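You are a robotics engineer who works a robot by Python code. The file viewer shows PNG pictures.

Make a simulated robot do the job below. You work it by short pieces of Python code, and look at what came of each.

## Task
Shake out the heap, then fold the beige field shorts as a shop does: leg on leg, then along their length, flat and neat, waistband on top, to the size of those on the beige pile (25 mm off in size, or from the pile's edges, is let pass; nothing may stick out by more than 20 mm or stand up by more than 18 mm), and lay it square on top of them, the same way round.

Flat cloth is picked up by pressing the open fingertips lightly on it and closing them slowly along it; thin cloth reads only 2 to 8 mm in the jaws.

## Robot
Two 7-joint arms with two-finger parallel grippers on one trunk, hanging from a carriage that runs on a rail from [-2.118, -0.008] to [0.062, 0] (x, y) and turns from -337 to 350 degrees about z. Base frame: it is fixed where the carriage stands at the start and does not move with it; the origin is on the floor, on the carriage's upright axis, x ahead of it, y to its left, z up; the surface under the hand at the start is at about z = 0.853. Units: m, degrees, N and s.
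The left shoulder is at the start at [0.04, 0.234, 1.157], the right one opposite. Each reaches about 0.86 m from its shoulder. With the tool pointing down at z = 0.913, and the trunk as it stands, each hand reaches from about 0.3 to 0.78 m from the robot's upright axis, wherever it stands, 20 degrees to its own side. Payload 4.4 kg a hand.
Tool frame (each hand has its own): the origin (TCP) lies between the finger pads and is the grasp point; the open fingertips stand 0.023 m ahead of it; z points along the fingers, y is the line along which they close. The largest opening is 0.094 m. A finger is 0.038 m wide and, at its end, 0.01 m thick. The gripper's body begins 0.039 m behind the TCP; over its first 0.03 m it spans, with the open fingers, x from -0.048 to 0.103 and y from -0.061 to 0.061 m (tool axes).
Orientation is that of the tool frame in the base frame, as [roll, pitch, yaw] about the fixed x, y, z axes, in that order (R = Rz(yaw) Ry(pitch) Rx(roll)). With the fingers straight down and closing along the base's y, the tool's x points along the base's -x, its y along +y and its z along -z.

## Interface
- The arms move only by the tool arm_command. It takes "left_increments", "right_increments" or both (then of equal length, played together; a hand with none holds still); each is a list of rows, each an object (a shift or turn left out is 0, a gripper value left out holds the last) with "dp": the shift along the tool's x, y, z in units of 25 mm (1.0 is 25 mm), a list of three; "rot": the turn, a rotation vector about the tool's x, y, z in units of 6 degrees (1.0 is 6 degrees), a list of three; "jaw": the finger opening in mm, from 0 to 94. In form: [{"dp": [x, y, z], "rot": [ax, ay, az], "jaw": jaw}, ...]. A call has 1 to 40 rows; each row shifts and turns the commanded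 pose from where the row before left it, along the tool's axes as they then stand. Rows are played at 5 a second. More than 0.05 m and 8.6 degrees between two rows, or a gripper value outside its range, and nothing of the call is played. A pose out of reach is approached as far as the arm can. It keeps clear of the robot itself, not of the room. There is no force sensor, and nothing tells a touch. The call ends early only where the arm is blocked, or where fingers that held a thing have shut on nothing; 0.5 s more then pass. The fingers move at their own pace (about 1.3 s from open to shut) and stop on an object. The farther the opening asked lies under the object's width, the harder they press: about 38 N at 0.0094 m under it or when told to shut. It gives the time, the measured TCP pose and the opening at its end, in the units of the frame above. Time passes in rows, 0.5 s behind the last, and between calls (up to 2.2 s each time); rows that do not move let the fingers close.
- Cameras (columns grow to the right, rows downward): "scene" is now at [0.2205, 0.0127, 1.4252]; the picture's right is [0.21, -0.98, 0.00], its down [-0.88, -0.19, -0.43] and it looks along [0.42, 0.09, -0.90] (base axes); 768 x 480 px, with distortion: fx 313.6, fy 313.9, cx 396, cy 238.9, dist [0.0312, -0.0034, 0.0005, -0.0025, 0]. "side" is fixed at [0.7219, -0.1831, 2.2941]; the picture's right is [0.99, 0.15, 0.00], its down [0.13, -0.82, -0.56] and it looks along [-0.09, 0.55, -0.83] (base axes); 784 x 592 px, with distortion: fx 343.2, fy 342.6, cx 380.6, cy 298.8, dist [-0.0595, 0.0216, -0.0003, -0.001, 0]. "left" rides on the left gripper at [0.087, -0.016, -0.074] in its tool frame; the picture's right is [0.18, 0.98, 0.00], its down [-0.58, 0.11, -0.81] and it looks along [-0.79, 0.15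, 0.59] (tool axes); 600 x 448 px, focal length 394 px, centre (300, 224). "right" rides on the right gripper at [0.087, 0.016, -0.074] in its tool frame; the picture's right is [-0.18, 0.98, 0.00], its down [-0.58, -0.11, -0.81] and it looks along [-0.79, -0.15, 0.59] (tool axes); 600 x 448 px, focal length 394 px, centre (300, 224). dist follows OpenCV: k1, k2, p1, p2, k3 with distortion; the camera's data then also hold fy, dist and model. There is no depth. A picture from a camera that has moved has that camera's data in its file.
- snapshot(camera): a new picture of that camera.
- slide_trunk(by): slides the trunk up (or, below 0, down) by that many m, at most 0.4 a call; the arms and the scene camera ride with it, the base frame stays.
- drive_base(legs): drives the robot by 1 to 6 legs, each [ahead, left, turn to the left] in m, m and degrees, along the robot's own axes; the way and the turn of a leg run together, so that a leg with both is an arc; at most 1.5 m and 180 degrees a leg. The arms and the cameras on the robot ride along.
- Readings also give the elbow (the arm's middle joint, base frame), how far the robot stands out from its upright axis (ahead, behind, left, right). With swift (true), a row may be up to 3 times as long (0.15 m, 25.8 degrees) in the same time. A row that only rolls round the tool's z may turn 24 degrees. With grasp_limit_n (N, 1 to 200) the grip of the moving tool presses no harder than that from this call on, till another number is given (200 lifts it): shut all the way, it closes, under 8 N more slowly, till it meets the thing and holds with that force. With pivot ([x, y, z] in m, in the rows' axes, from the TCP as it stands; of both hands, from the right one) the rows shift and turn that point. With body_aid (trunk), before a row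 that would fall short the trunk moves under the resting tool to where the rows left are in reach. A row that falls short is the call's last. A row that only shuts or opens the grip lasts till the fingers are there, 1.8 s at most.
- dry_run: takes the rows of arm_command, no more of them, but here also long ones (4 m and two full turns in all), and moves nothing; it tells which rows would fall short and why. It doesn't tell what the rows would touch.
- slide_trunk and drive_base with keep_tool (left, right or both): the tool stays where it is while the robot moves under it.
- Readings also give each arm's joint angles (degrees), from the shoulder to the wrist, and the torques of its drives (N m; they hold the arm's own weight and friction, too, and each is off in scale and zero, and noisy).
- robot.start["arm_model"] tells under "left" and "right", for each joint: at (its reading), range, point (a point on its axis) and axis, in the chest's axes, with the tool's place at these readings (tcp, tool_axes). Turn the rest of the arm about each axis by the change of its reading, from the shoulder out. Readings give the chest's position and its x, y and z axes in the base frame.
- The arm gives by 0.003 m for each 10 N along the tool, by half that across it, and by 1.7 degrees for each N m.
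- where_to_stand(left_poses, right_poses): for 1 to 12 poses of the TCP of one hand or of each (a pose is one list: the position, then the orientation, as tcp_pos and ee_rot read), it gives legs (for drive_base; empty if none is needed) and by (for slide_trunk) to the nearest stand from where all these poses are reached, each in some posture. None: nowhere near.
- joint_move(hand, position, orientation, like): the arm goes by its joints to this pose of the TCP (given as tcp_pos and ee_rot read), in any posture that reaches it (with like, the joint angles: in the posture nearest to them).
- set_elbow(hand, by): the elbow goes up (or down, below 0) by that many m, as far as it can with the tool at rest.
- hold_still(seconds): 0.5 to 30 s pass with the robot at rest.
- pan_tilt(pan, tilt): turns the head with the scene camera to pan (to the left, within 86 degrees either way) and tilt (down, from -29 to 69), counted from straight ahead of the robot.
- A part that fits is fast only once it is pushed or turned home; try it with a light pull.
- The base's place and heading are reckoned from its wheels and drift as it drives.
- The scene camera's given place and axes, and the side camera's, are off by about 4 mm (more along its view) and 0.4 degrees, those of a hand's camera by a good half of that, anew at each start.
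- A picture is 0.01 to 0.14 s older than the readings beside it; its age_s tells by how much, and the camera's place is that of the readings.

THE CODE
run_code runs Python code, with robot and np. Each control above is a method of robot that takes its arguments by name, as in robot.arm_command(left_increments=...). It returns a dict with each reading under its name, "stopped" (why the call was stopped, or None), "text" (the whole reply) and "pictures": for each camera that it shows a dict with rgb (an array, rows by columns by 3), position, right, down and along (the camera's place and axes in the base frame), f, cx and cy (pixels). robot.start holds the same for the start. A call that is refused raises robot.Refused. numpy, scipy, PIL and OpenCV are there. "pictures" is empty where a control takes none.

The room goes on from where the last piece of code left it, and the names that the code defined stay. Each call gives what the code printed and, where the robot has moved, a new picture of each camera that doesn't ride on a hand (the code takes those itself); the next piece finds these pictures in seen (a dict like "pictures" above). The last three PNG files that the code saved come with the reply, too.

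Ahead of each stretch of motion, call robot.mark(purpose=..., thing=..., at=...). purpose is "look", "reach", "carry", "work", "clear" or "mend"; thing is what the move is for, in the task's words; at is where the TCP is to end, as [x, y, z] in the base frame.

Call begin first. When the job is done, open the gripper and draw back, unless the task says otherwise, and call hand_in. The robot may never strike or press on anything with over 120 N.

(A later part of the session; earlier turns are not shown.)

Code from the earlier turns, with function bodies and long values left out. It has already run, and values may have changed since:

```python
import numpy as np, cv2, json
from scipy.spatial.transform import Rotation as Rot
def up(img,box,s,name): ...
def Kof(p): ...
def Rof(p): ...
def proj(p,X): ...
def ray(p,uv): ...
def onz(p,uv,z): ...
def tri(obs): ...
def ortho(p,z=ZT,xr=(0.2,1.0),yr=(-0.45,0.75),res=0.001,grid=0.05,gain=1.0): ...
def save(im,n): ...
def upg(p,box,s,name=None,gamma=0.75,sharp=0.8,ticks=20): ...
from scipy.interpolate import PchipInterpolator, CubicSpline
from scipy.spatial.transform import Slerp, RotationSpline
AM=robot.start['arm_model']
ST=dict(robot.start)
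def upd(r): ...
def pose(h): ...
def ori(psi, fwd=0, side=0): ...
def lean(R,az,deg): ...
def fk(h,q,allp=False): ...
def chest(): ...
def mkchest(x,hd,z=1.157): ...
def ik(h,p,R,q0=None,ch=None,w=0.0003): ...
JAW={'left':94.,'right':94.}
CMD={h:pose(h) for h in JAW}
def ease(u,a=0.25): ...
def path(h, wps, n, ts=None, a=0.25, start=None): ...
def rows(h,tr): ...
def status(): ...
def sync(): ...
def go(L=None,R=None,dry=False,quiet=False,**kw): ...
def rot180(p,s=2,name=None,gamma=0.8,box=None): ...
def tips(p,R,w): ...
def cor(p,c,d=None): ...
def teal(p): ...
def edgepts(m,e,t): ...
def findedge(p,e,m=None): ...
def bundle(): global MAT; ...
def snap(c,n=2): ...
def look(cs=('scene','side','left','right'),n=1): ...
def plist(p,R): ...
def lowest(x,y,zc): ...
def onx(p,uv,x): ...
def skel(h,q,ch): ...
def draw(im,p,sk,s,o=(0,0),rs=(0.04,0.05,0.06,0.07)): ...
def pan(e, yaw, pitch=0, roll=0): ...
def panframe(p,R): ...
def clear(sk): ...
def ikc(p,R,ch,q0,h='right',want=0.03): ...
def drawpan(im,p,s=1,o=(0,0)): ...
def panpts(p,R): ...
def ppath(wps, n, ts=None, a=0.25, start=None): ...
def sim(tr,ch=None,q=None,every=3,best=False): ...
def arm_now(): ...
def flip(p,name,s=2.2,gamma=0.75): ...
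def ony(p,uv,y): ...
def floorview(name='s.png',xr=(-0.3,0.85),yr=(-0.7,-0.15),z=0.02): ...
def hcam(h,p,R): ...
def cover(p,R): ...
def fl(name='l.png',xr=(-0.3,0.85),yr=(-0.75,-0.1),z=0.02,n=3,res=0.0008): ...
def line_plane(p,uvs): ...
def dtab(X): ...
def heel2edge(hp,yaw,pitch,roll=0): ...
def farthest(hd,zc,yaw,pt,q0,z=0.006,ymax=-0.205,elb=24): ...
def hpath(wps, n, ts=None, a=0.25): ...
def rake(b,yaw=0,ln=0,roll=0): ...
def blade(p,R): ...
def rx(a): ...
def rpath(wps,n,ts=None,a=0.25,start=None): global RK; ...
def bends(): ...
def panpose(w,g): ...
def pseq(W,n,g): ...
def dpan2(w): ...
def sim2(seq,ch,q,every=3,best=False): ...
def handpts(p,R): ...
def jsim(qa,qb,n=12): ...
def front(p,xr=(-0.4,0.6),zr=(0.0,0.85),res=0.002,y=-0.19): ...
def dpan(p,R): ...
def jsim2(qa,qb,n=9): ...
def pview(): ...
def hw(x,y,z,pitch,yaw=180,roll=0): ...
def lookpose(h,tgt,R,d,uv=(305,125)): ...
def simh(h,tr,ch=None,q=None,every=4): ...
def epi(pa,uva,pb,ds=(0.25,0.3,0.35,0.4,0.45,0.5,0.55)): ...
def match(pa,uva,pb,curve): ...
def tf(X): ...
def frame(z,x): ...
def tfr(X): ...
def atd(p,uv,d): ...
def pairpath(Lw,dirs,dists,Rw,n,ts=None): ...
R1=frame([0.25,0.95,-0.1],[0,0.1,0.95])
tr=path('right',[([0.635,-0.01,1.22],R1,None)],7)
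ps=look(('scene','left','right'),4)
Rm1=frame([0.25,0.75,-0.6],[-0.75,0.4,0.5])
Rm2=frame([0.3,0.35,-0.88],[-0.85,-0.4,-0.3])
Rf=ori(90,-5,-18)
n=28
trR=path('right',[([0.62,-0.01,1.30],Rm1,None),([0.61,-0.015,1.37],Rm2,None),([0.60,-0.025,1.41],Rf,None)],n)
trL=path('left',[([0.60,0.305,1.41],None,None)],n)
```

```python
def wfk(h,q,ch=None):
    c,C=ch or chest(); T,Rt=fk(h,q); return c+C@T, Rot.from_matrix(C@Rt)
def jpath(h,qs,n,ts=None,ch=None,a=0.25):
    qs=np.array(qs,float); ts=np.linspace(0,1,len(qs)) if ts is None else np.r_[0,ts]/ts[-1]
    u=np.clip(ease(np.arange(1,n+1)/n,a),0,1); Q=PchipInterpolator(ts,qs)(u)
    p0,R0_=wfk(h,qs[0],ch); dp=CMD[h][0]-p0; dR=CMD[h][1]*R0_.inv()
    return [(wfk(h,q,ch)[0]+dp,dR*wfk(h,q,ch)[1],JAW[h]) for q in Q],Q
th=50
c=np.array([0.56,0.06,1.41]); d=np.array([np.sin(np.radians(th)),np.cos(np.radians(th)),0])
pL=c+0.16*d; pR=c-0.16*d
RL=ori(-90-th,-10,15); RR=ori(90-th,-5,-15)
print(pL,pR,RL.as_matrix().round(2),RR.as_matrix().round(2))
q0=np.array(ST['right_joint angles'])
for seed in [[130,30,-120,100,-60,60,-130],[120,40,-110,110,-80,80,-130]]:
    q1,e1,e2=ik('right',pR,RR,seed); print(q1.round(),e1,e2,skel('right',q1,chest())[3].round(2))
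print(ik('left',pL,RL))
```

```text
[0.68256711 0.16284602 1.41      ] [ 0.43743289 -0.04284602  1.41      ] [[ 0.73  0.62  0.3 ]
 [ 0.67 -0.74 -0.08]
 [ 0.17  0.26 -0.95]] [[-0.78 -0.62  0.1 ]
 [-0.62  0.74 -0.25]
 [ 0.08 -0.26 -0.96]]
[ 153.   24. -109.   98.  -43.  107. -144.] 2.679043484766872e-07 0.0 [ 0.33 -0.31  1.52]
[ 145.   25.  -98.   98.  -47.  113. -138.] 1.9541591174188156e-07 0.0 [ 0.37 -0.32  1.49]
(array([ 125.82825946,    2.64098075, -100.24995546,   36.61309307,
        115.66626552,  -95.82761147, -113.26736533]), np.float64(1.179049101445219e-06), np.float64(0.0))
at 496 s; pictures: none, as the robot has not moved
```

```python
def segd(a,b,c,d):
    t=np.linspace(0,1,15)[:,None]; A=a+(b-a)*t; B=c+(d-c)*t; return np.linalg.norm(A[:,None]-B[None],axis=2).min()
def armgap(qL,qR,ch):
    a=skel('left',qL,ch); b=skel('right',qR,ch); I=[(1,3),(3,5),(5,7)]
    return min(segd(a[i],a[j],b[k],b[l]) for i,j in I for k,l in I)
chA=mkchest(0.058,10.6,1.325)
th=50; c=np.array([0.57,0.06,1.41]); d=np.array([np.sin(np.radians(th)),np.cos(np.radians(th)),0])
pL=c+0.165*d; pR=c-0.165*d
RL=ori(-90-th,-12,12); RR=ori(90-th,0,-8)
qR,e1,e2=ik('right',pR,RR,[130,30,-120,100,-60,60,-130],chA); qL,e3,e4=ik('left',pL,RL,None,chA)
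print(pL,pR,qL.round(),qR.round(),e1,e3,armgap(qL,qR,chA))
chB=mkchest(0.058,0,1.245)
for y,z,lf,ls,rf,rs,lp in [(-0.17,1.33,-25,25,0,-5,-178),(0.0,1.17,-15,25,0,-10,-175),(0.17,1.01,-8,25,0,-15,-170),(0.33,0.885,-3,25,0,-15,-168)]:
    qL,e3,e4=ik('left',[0.705,y,z],ori(lp,lf,ls),qL,chB); qR,e1,e2=ik('right',[0.355,y,z],ori(0,rf,rs),qR,chB)
    print(y,qL.round(),qR.round(),round(e3*1e3),round(e1*1e3),'gap',round(armgap(qL,qR,chB),3),skel('left',qL,chB)[3].round(2),skel('right',qR,chB)[3].round(2))
print(ori(-178,-25,25).as_matrix().round(2),ori(0,0,-15).as_matrix().round(2))
```

```text
[0.69639733 0.16605996 1.41      ] [ 0.44360267 -0.04605996  1.41      ] [ 117.   10.  -98.   57.  105.  -87. -103.] [ 144.   31. -109.  116.  -50.   88. -135.] 2.1665132570684602e-07 7.298487715779964e-07 0.28510671436520624
-0.17 [ 112.  -11.  -91.   43.  100.  -69. -116.] [ 150.   43. -109.  128.  -43.   90. -104.] 0 0 gap 0.248 [0.43 0.13 1.38] [ 0.25 -0.47  1.5 ]
0.0 [ 100.   18.  -96.   77.   97.  -61. -113.] [ 129.    9. -107.  126.  -59.   71.  -77.] 0 0 gap 0.261 [0.46 0.32 1.31] [ 0.4  -0.26  1.47]
0.17 [  86.   36.  -98.   79.   98.  -55. -129.] [  98.  -19. -108.   95.  -79.   83.  -69.] 0 0 gap 0.166 [0.42 0.43 1.22] [ 0.44 -0.08  1.28]
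0.33 [  73.   41.  -97.   58.  113.  -55. -161.] [  53.  -21.  -90.   76. -127.   93.  -84.] 0 70 gap 0.201 [0.39 0.46 1.15] [ 0.37 -0.07  1.04]
[[ 0.9   0.03  0.44]
 [ 0.21 -0.91 -0.37]
 [ 0.38  0.42 -0.82]] [[-1.    0.    0.  ]
 [ 0.    0.97 -0.26]
 [-0.   -0.26 -0.97]]
at 496 s; pictures: none, as the robot has not moved
```

```python
def tocur(p,R,ch):
    c0,C0_=chest(); c,C=ch; M=C0_@C.T
    return c0+M@(np.array(p)-c), Rot.from_matrix(M)*R
qRa=np.array([144,31,-109,116,-50,88,-135.])
q0=np.array(ST['right_joint angles'])
trR0,Q=jpath('right',[q0,qRa],16,a=0)
pl,Rl=tocur(pL,RL,chA)
trL0=path('left',[(pl,Rl,None)],16,a=0)
print(np.round([t[0] for t in trR0],3)); print([round(np.linalg.norm(a[0]-b[0]),3) for a,b in zip(trL0,trR0)])
def tryit(hd,zc,wps,xs=(0.705,0.355)):
    ch=mkchest(0.058,hd,zc); L=list(trL0);R=list(trR0)
    for y,z,lf,ls,rf,rs,lp,rp in wps:
        L.append((*tocur([xs[0],y,z],ori(lp,lf,ls),ch),0.)); R.append((*tocur([xs[1],y,z],ori(rp,rf,rs),ch),0.))
    r=robot.dry_run(left_increments=rows('left',L),right_increments=rows('right',R)); print(hd,zc,r['text'][:700])
W=[(-0.05,1.37,-25,20,0,-5,-160,20),(-0.16,1.33,-30,35,0,-5,-178,0),(-0.08,1.25,-25,30,0,-5,-176,0),(0.0,1.17,-20,25,0,-5,-175,0),(0.08,1.09,-15,25,0,-5,-172,0),(0.17,1.01,-12,20,0,-5,-170,0),(0.25,0.94,-10,20,0,-5,-168,0),(0.30,0.90,-8,15,0,-5,-165,0),(0.33,0.885,-8,15,0,-5,-165,0)]
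for hd in (5,10.6,16): tryit(hd,1.245,W)
```

```text
code4:41: RuntimeWarning: divide by zero encountered in divide
  return np.where(u<a,v*u*u/(2*a),np.where(u>1-a,1-v*(1-u)**2/(2*a),v*(u-a/2)))
code4:41: RuntimeWarning: invalid value encountered in divide
  return np.where(u<a,v*u*u/(2*a),np.where(u>1-a,1-v*(1-u)**2/(2*a),v*(u-a/2)))
[[ 0.64  -0.004  1.229]
 [ 0.643  0.002  1.237]
 [ 0.644  0.006  1.243]
 [ 0.641  0.009  1.248]
 [ 0.636  0.011  1.252]
 [ 0.628  0.012  1.255]
 [ 0.618  0.012  1.257]
 [ 0.605  0.011  1.259]
 [ 0.59   0.009  1.261]
 [ 0.573  0.005  1.263]
 [ 0.554  0.     1.265]
 [ 0.533 -0.006  1.269]
 [ 0.511 -0.013  1.273]
 [ 0.488 -0.022  1.278]
 [ 0.465 -0.031  1.285]
 [ 0.441 -0.042  1.294]]
[np.float64(0.22), np.float64(0.21), np.float64(0.201), np.float64(0.195), np.float64(0.189), np.float64(0.186), np.float64(0.186), np.float64(0.189), np.float64(0.195), np.float64(0.205), np.float64(0.218), np.float64(0.236), np.float64(0.256), np.float64(0.279), np.float64(0.303), np.float64(0.33)]
5 1.245 right hand would fall short: row 24, 25 (row 24: joint 2 at its end (1 is at the shoulder); short by 0.02 m and 0.0 degrees; no clear posture reaches the last pose from here; it does with the tool turned by [19.0, 23.0, -2.0] degrees about the base axes; with body_aid the robot looks for a place from which the rows are in reach)
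10.6 1.245 right hand would fall short: row 25 (row 25: joint 2 at its end (1 is at the shoulder); short by 0.017 m and 0.0 degrees; no clear posture reaches the last pose from here; it does with the tool turned by [11.0, 11.0, -1.0] degrees about the base axes; with body_aid the robot looks for a place from which the rows are in reach)
16 1.245 left hand would fall short: row 17, 18 (row 17: joint 2 at its end (1 is at the shoulder); short by 0.005 m and 0.0 degrees; another posture of the arm reaches the last pose; with body_aid the robot looks for a place from which the rows are in reach)
at 496 s; pictures: scene, side
```

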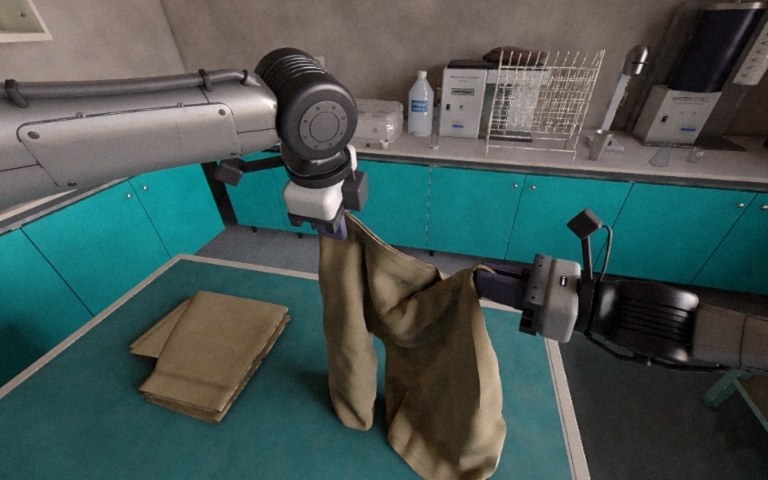

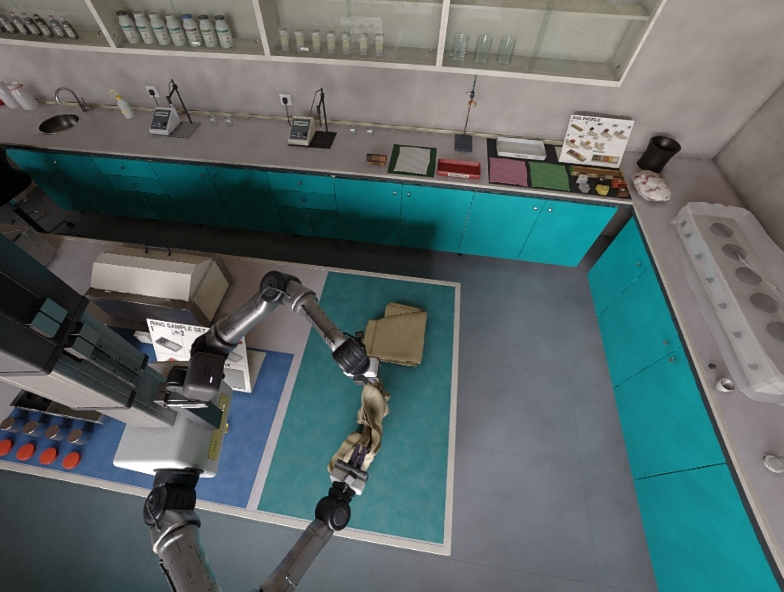

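```python
robot.mark(purpose='work',thing='beige field shorts: lift by both waist corners and spread to shake out',at=[0.696,0.166,1.41])
upd(robot.slide_trunk(by=0.12)); sync(); status()
q0=np.array(ST['right_joint angles'])
qRa,e1,e2=ik('right',pR,RR,qRa); print(qRa.round(),e1)
n=26
trR,Q=jpath('right',[q0,qRa],n,a=0.2)
trL=path('left',[(pL,RL,None)],n,a=0.2)
print(trR[-1][0].round(3),[round(float(np.linalg.norm(a[0]-b[0])),3) for a,b in zip(trL,trR)][::3])
r=go(L=trL,R=trR,dry=True)
```

```text
left [0.6293 0.2096 1.4082] err [0. 0. 0.] mm 0.0 deg; grip 0.0034 q [129.5, 20.2, -113.8, 80.0, 111.6, -79.8, -46.7] tq [23.82, 0.63, 7.31, -4.72, -0.05, -0.08, 0.1] elbow [0.319, 0.391, 1.545]
right [ 0.6346 -0.0111  1.3389] err [0. 0. 0.] mm 0.0 deg; grip 0.0076 q [118.0, 48.7, -122.3, 109.4, -125.5, -14.5, 46.1] tq [17.41, -4.8, 8.8, -2.27, 0.08, -0.37, -0.13] elbow [0.429, -0.438, 1.435]
t 498.2 chest [0.0587, 0.0002, 1.3246] [0.0573, 0.0017, 10.6] stopped None
[ 144.   31. -109.  116.  -50.   88. -135.] 1.4258981478397827e-08
[ 0.443 -0.046  1.41 ] [0.231, 0.219, 0.2, 0.189, 0.191, 0.211, 0.249, 0.3, 0.328]
left 26 rows; max step mm 3.8 deg 2.4
right 26 rows; max step mm 19.4 deg 10.4
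every row is in reach
at 499 s; pictures: scene, side
```

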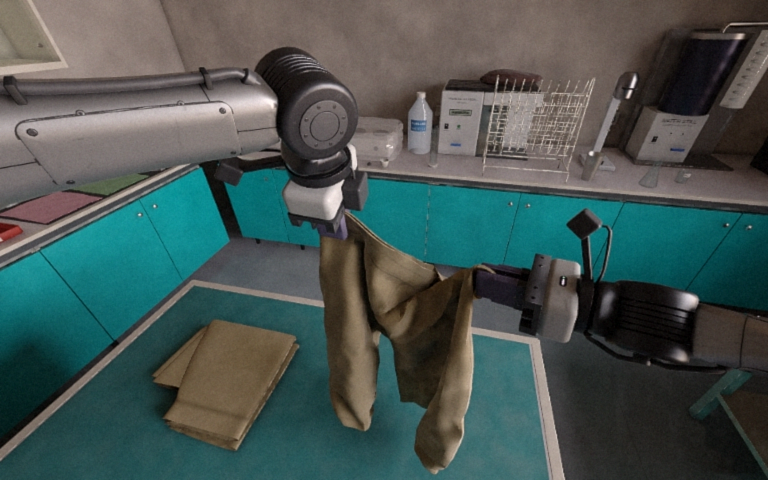

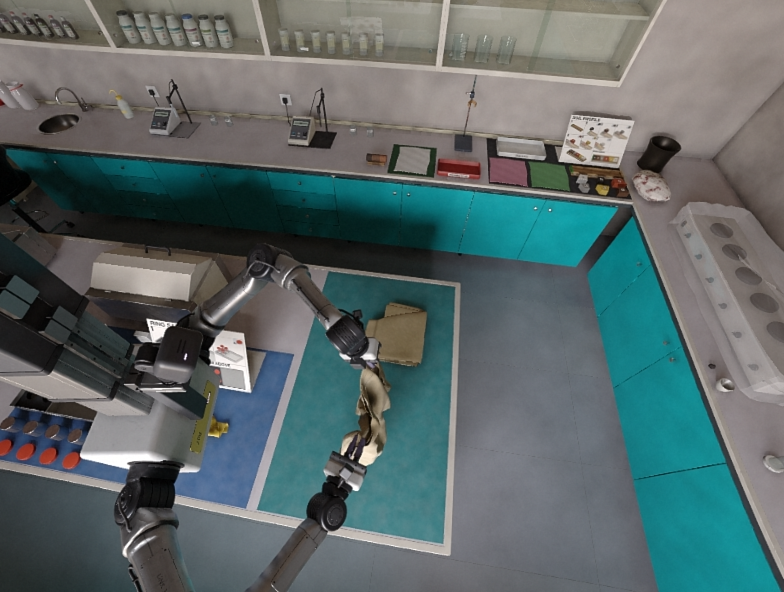

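```python
n=33
trR,Q=jpath('right',[q0,qRa],n,a=0.18)
trL=path('left',[(pL,RL,None)],n,a=0.18)
def mx(h,tr):
    rr=rows(h,tr); return max(np.linalg.norm(r['dp']) for r in rr)*25, max(np.linalg.norm(r['rot']) for r in rr)*6
print(mx('right',trR))
assert mx('right',trR)[1]<8.55
r=go(L=trL,R=trR)
ps=look(('scene','left','right'),2)
save(ps['left']['rgb'],'a2.png'); save(ps['right']['rgb'],'a3.png')
```

```text
(np.float64(15.084931375700176), np.float64(8.08812371683342))
left [0.6944 0.1633 1.4114] err [-2.  -2.8  1.4] mm 0.2 deg; grip 0.0034 q [120.1, 9.9, -105.5, 58.1, 111.5, -83.1, -103.1] tq [25.22, 6.67, 4.39, -6.55, -1.54, 0.6, 0.01] elbow [0.371, 0.332, 1.5061]
right [ 0.4444 -0.0442  1.4099] err [1.1 1.9 0. ] mm 0.6 deg; grip 0.0036 q [142.1, 31.6, -107.4, 116.2, -51.5, 89.1, -134.2] tq [13.28, -2.21, 6.29, -2.96, 1.37, 1.2, -0.12] elbow [0.382, -0.352, 1.584]
t 509.4 chest [0.0588, 0.0004, 1.3258] [0.0574, 0.0017, 10.6] stopped None
at 512 s; pictures: scene, side, a2.png, a3.png
```

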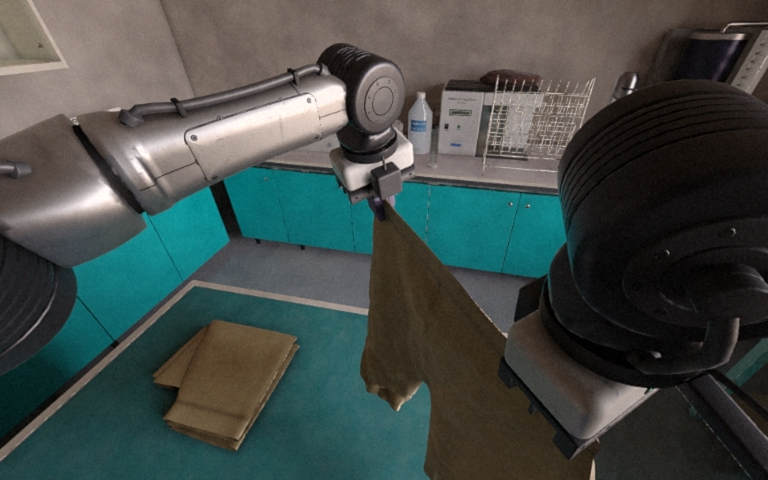

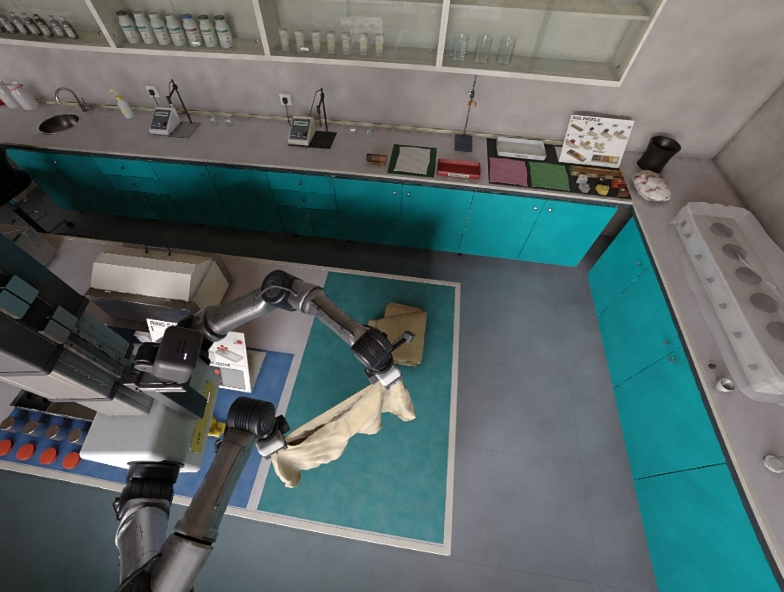

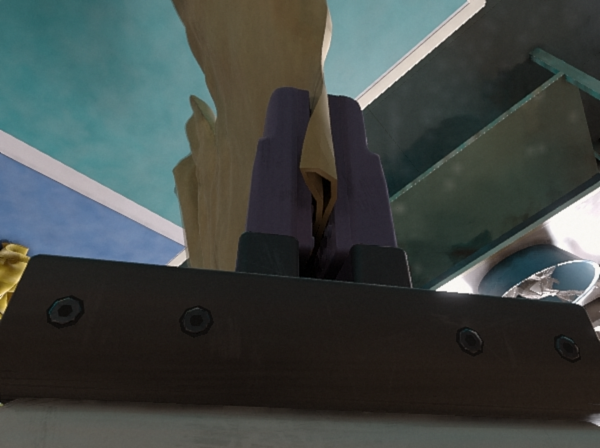

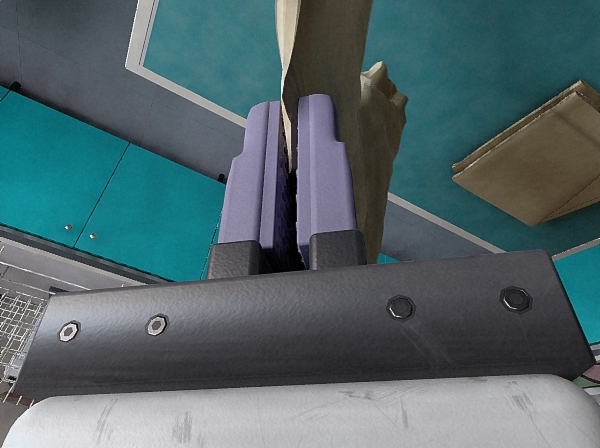

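```python
d=(CMD['left'][0]-CMD['right'][0]); d/=np.linalg.norm(d)
r=go(L=path('left',[(CMD['left'][0]-0.016*d,None,None)],2,a=0))
ps=look(('scene','left','right','side'),4)
upg(ps['right'],(200,0,420,280),3,'a2.png')
upg(ps['left'],(150,0,450,300),3,'a3.png')
upg(ps['side'],(240,350,440,500),6,'a1.png')
```

```text
left [0.6841 0.156  1.4109] err [-0.   0.2  0.9] mm 0.3 deg; grip 0.0034 q [120.7, 10.8, -105.0, 61.5, 111.2, -82.9, -100.4] tq [25.86, 3.11, 6.03, -3.96, -0.33, 0.36, 0.06] elbow [0.368, 0.337, 1.51]
right [ 0.4431 -0.0458  1.4093] err [-0.2  0.3 -0.6] mm 0.2 deg; grip 0.0036 q [142.1, 31.7, -107.5, 116.4, -51.2, 89.3, -134.1] tq [12.92, -2.54, 6.38, -6.3, -0.09, 0.3, -0.14] elbow [0.382, -0.352, 1.584]
t 512.9 chest [0.0589, 0.0002, 1.3258] [0.0574, 0.0017, 10.6] stopped None
at 515 s; pictures: scene, side, a2.png, a3.png, a1.png
```

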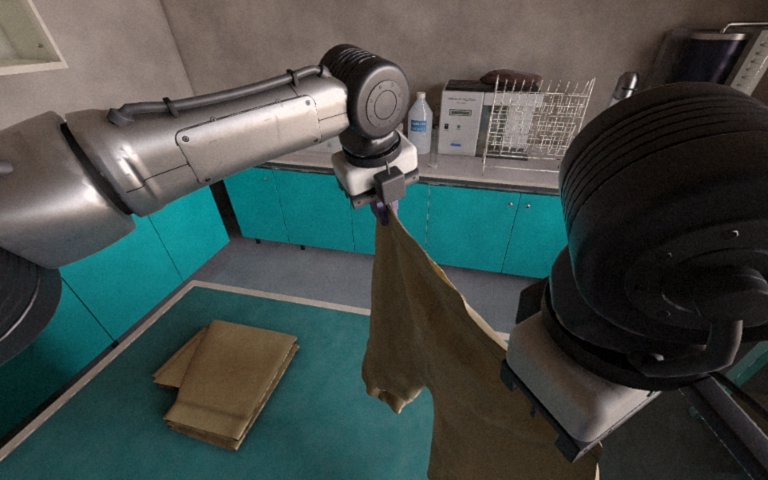

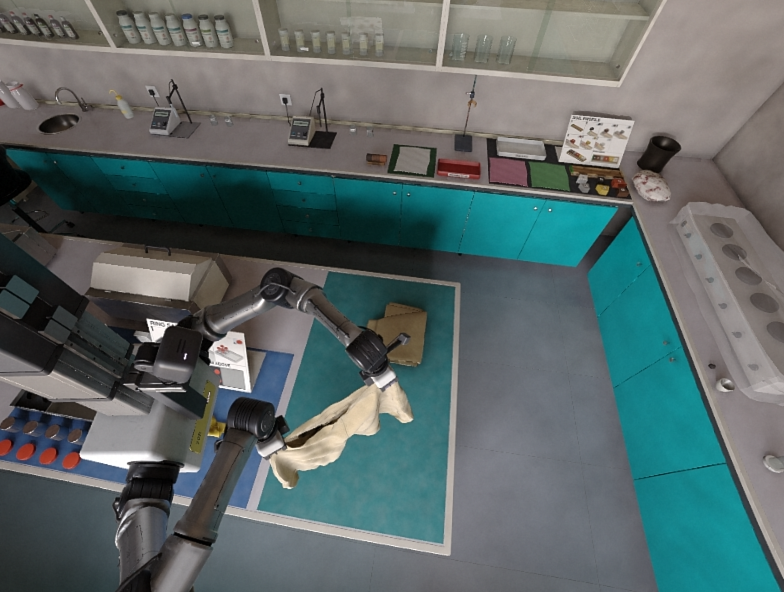

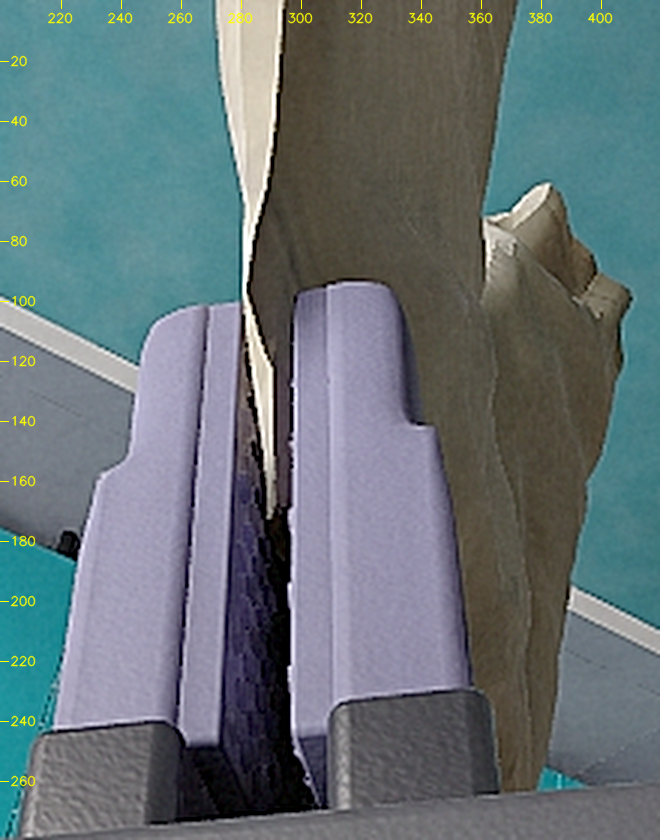

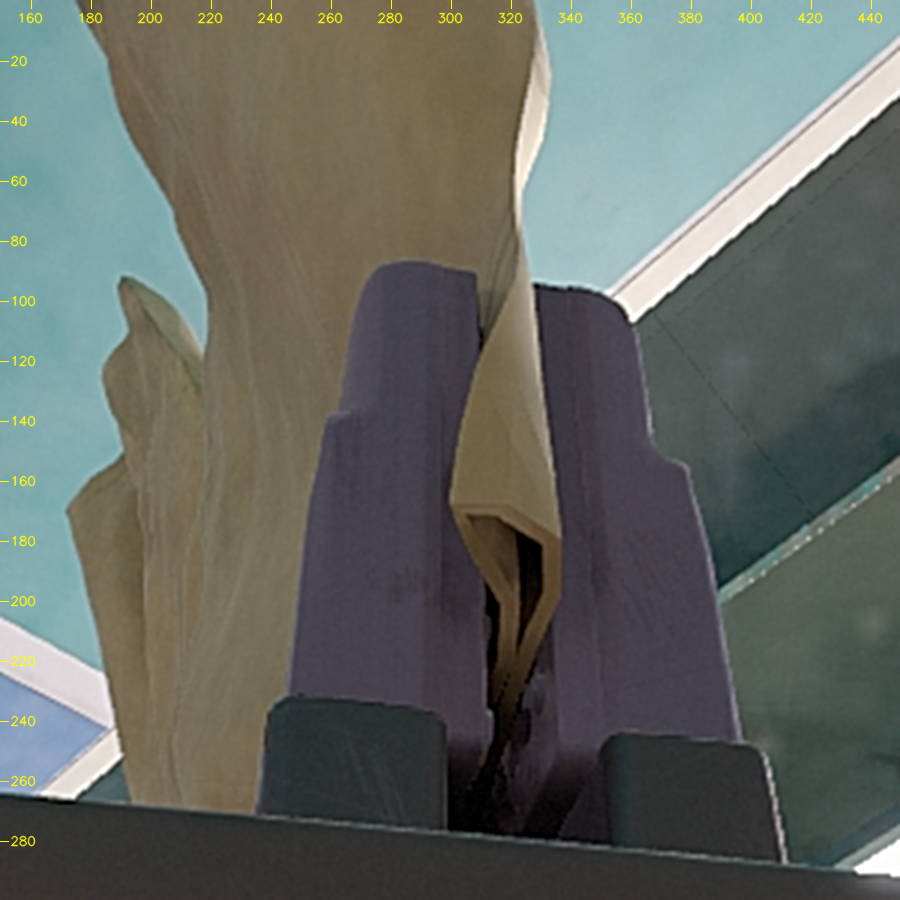

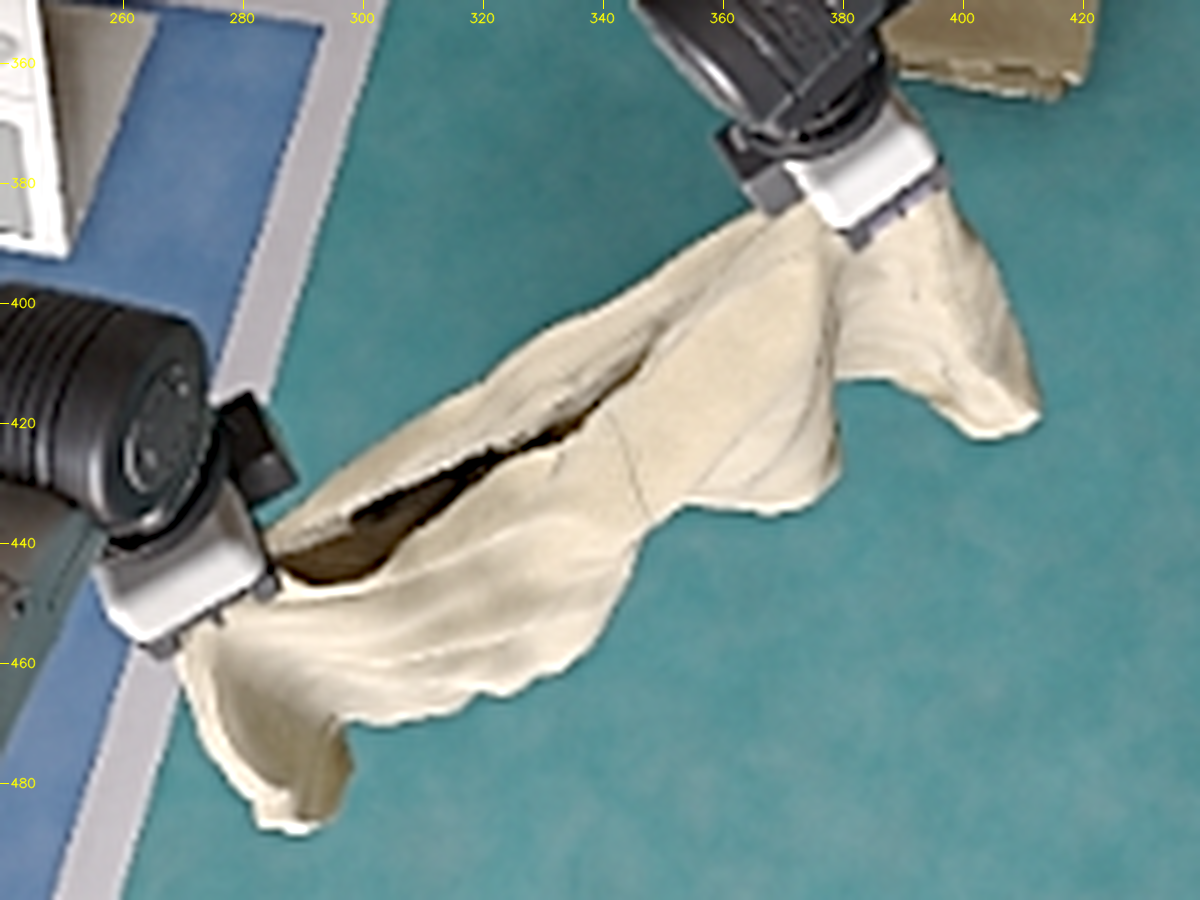

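```python
ps=look(('scene','side'),10)
upg(ps['scene'],(340,190,620,480),4,'a1.png',gamma=0.5)
upg(ps['scene'],(350,340,450,430),10,'a2.png',gamma=0.45)
upg(ps['side'],(275,380,385,460),11,'a3.png',gamma=1.6)
```

```text
at 515 s; pictures: a1.png, a2.png, a3.png
```

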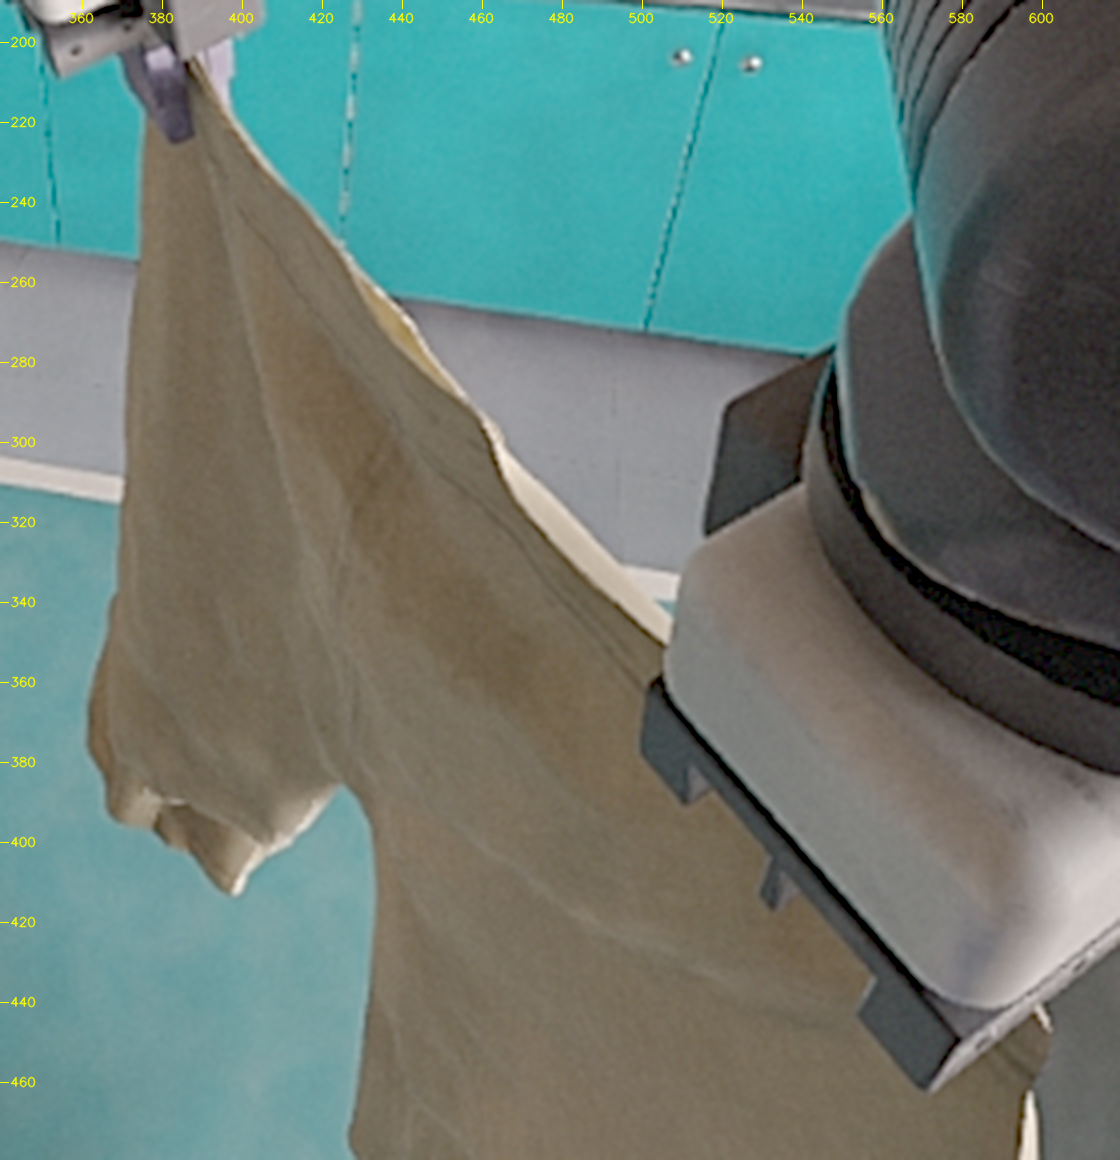

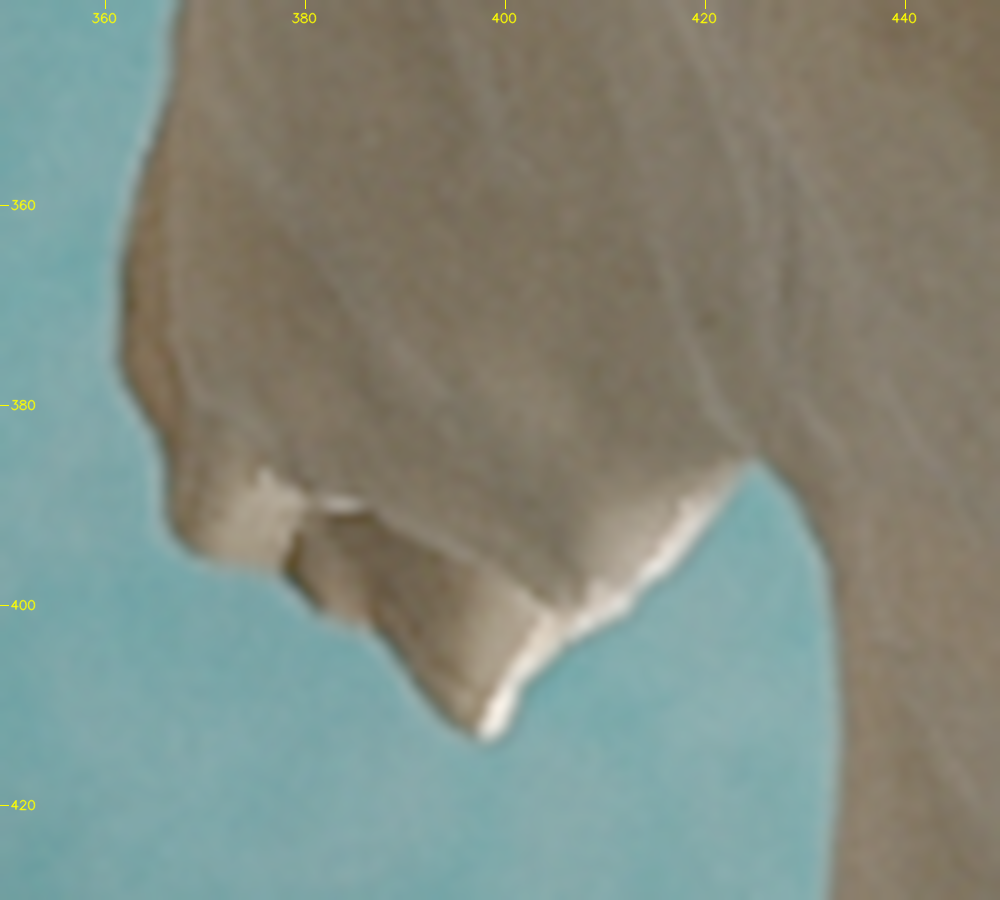

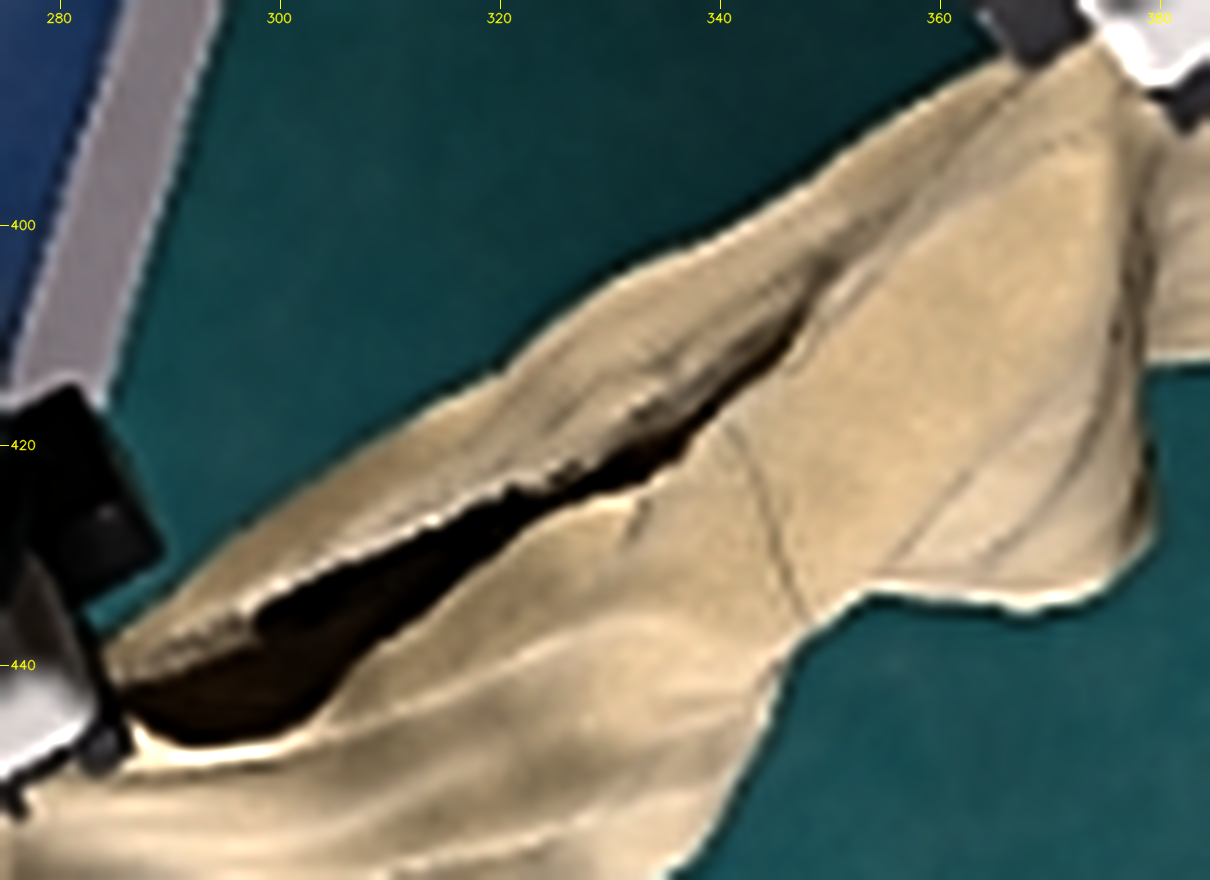

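```python
nrm=np.array([d[1],-d[0],0]); print(nrm)
off=[(0.015,0.015),(0.04,0.035),(-0.02,-0.015),(-0.055,-0.04),(0.005,0.01),(0.04,0.035),(-0.02,-0.015),(-0.055,-0.04),(0.005,0.01),(0.04,0.035),(-0.015,-0.01),(-0.02,-0.015),(0,0)]
def shk(h,ex=np.zeros(3)): return [(CMD[h][0]+a*nrm+[0,0,b]+ex,CMD[h][1],0.) for a,b in off]
trL=shk('left',-0.003*d); trR=shk('right')
r=go(L=trL,R=trR,dry=True)
if 'every row' in r['text']:
    robot.mark(purpose='work',thing='beige field shorts: shake out',at=[float(x) for x in trL[-1][0]])
    go(L=trL,R=trR,swift=True)
    ps=look(('scene','left','right','side'),3)
    upg(ps['right'],(200,0,440,280),3,'a2.png')
    upg(ps['side'],(240,350,440,500),6,'a1.png',gamma=1.3)
```

```text
[ 0.64242747 -0.76634642  0.        ]
left 13 rows; max step mm 78.1 deg 0.0
right 13 rows; max step mm 78.1 deg 0.0
every row is in reach
left [0.6832 0.1535 1.4108] err [ 1.4 -0.4  0.8] mm 0.3 deg; grip 0.0034 q [120.8, 10.6, -104.9, 61.6, 111.2, -83.0, -100.2] tq [25.26, 3.31, 6.2, -3.82, -0.24, 0.28, 0.0] elbow [0.368, 0.336, 1.509]
right [ 0.4433 -0.0459  1.4089] err [-0.   0.2 -1. ] mm 0.2 deg; grip 0.0036 q [142.0, 31.7, -107.3, 116.3, -51.3, 89.4, -134.0] tq [13.23, -2.62, 6.44, -6.04, -0.08, 0.31, -0.19] elbow [0.382, -0.352, 1.583]
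t 519.5 chest [0.0588, 0.0002, 1.3249] [0.0574, 0.0017, 10.6] stopped None
at 525 s; pictures: scene, side, a2.png, a1.png
```

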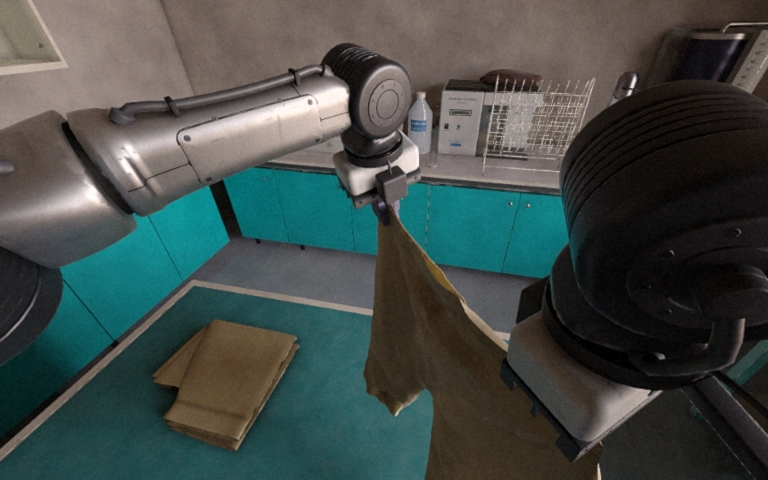

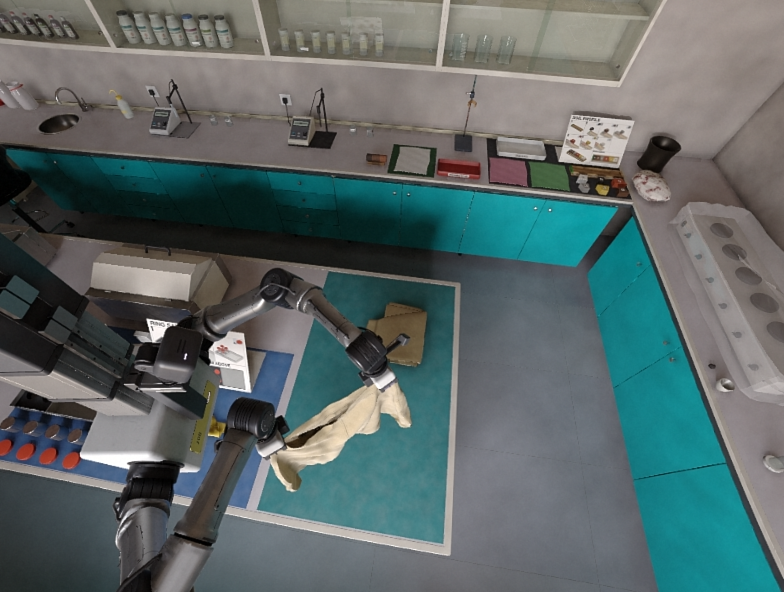

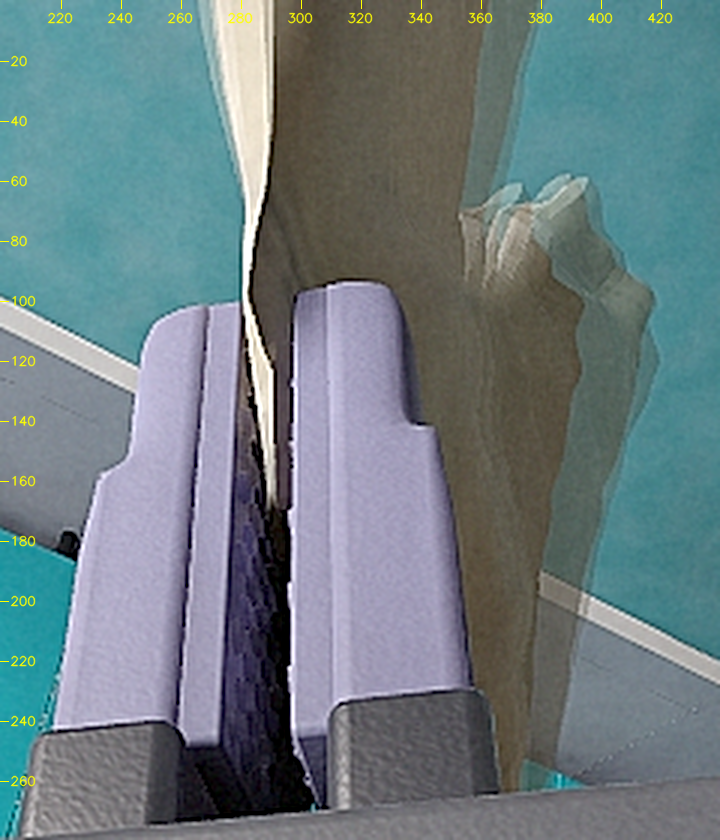

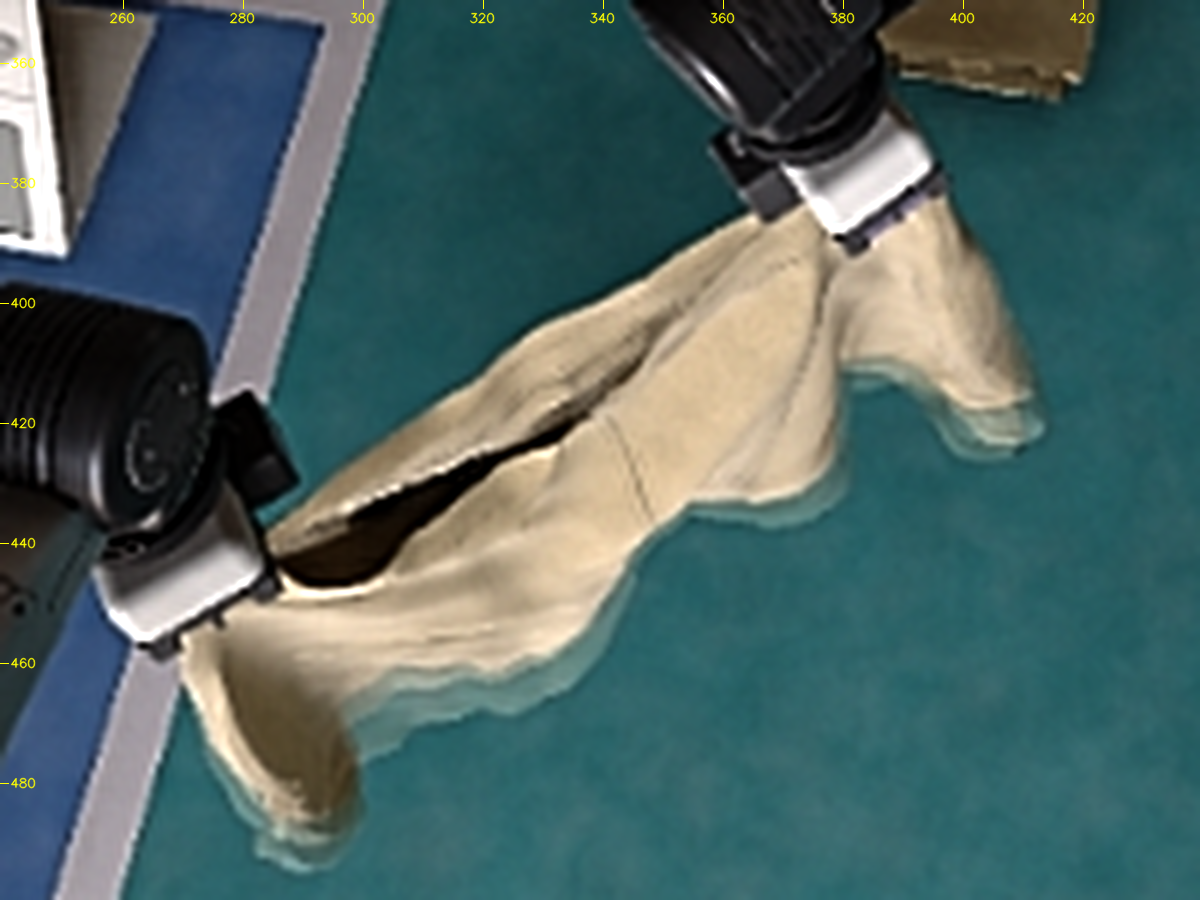

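```python
def pair2(cs,ths,S,RLs,RRs,n,ts=None,a=0.25,jl=None,jr=None):
    # centre, angle th (deg, from +y towards +x) and spacing of the pair, kept rigid
    c0=(CMD['left'][0]+CMD['right'][0])/2; d0=CMD['left'][0]-CMD['right'][0]
    cs=np.array([c0]+list(cs)); th=np.r_[np.degrees(np.arctan2(d0[0],d0[1])),ths]; S=np.r_[np.linalg.norm(d0[:2]),S]
    if ts is None: ts=np.cumsum(np.maximum(np.linalg.norm(np.diff(cs,axis=0),axis=1),1e-3))
    t=np.r_[0,ts]/ts[-1]; u=np.arange(1,n+1)/n
    if a: u=np.clip(ease(u,a),0,1)
    C=PchipInterpolator(t,cs)(u); T=np.radians(PchipInterpolator(t,th)(u)); Su=np.interp(u,t,S); D=np.c_[np.sin(T),np.cos(T),0*T]*Su[:,None]/2
    A=Slerp(t,Rot.concatenate([CMD['left'][1]]+list(RLs)))(u); B=Slerp(t,Rot.concatenate([CMD['right'][1]]+list(RRs)))(u)
    return [(C[i]+D[i],A[i],JAW['left']) for i in range(n)],[(C[i]-D[i],B[i],JAW['right']) for i in range(n)]
trL,trR=pair2([[0.535,-0.15,1.405]],[90],[0.311],[ori(-178,-28,35)],[ori(0,0,-8)],14)
r=go(L=trL,R=trR,dry=True); simh('left',trL,every=13); simh('right',trR,every=13)
if 'every row' in r['text']:
    robot.mark(purpose='carry',thing='beige field shorts: bring over the mat to lay flat',at=[float(x) for x in trL[-1][0]])
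    go(L=trL,R=trR)
    upd(robot.pan_tilt(pan=-12,tilt=62))
    ps=look(('scene','left','right','side'),1)
    save(ps['left']['rgb'],'a2.png'); save(ps['right']['rgb'],'a3.png')
```

```text
left 14 rows; max step mm 29.6 deg 3.9
right 14 rows; max step mm 13.1 deg 3.8
every row is in reach
l 0 [0.68 0.15 1.41] [ 121   10 -105   62  111  -83 -100] err 0 0.0 elb [0.37 0.34 1.51]
l 13 [ 0.69 -0.15  1.4 ] [ 112  -15  -90   47  102  -57 -113] err 0 0.0 elb [0.4  0.17 1.46]
r 0 [ 0.44 -0.05  1.41] [ 142   32 -107  116  -51   90 -134] err 0 0.0 elb [ 0.38 -0.35  1.58]
r 13 [ 0.38 -0.15  1.4 ] [ 152   47 -112  131  -43   95  -96] err 0 0.0 elb [ 0.32 -0.45  1.56]
left [ 0.6919 -0.1503  1.4064] err [ 1.4 -0.3  1.4] mm 0.4 deg; grip 0.0034 q [113.6, -16.0, -93.3, 46.3, 106.8, -55.6, -114.5] tq [24.92, 7.51, 5.26, -3.17, -0.11, 0.92, 0.17] elbow [0.397, 0.166, 1.464]
right [ 0.3793 -0.1495  1.404 ] err [-0.2  0.5 -1. ] mm 0.3 deg; grip 0.0036 q [152.9, 47.3, -112.6, 130.9, -43.5, 93.7, -96.3] tq [9.91, -6.99, 5.86, -6.26, 0.28, 0.36, -0.2] elbow [0.322, -0.449, 1.565]
t 530.9 chest [0.0588, 0.0002, 1.3253] [0.0574, 0.0017, 10.6] stopped None
at 534 s; pictures: scene, side, a2.png, a3.png
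```

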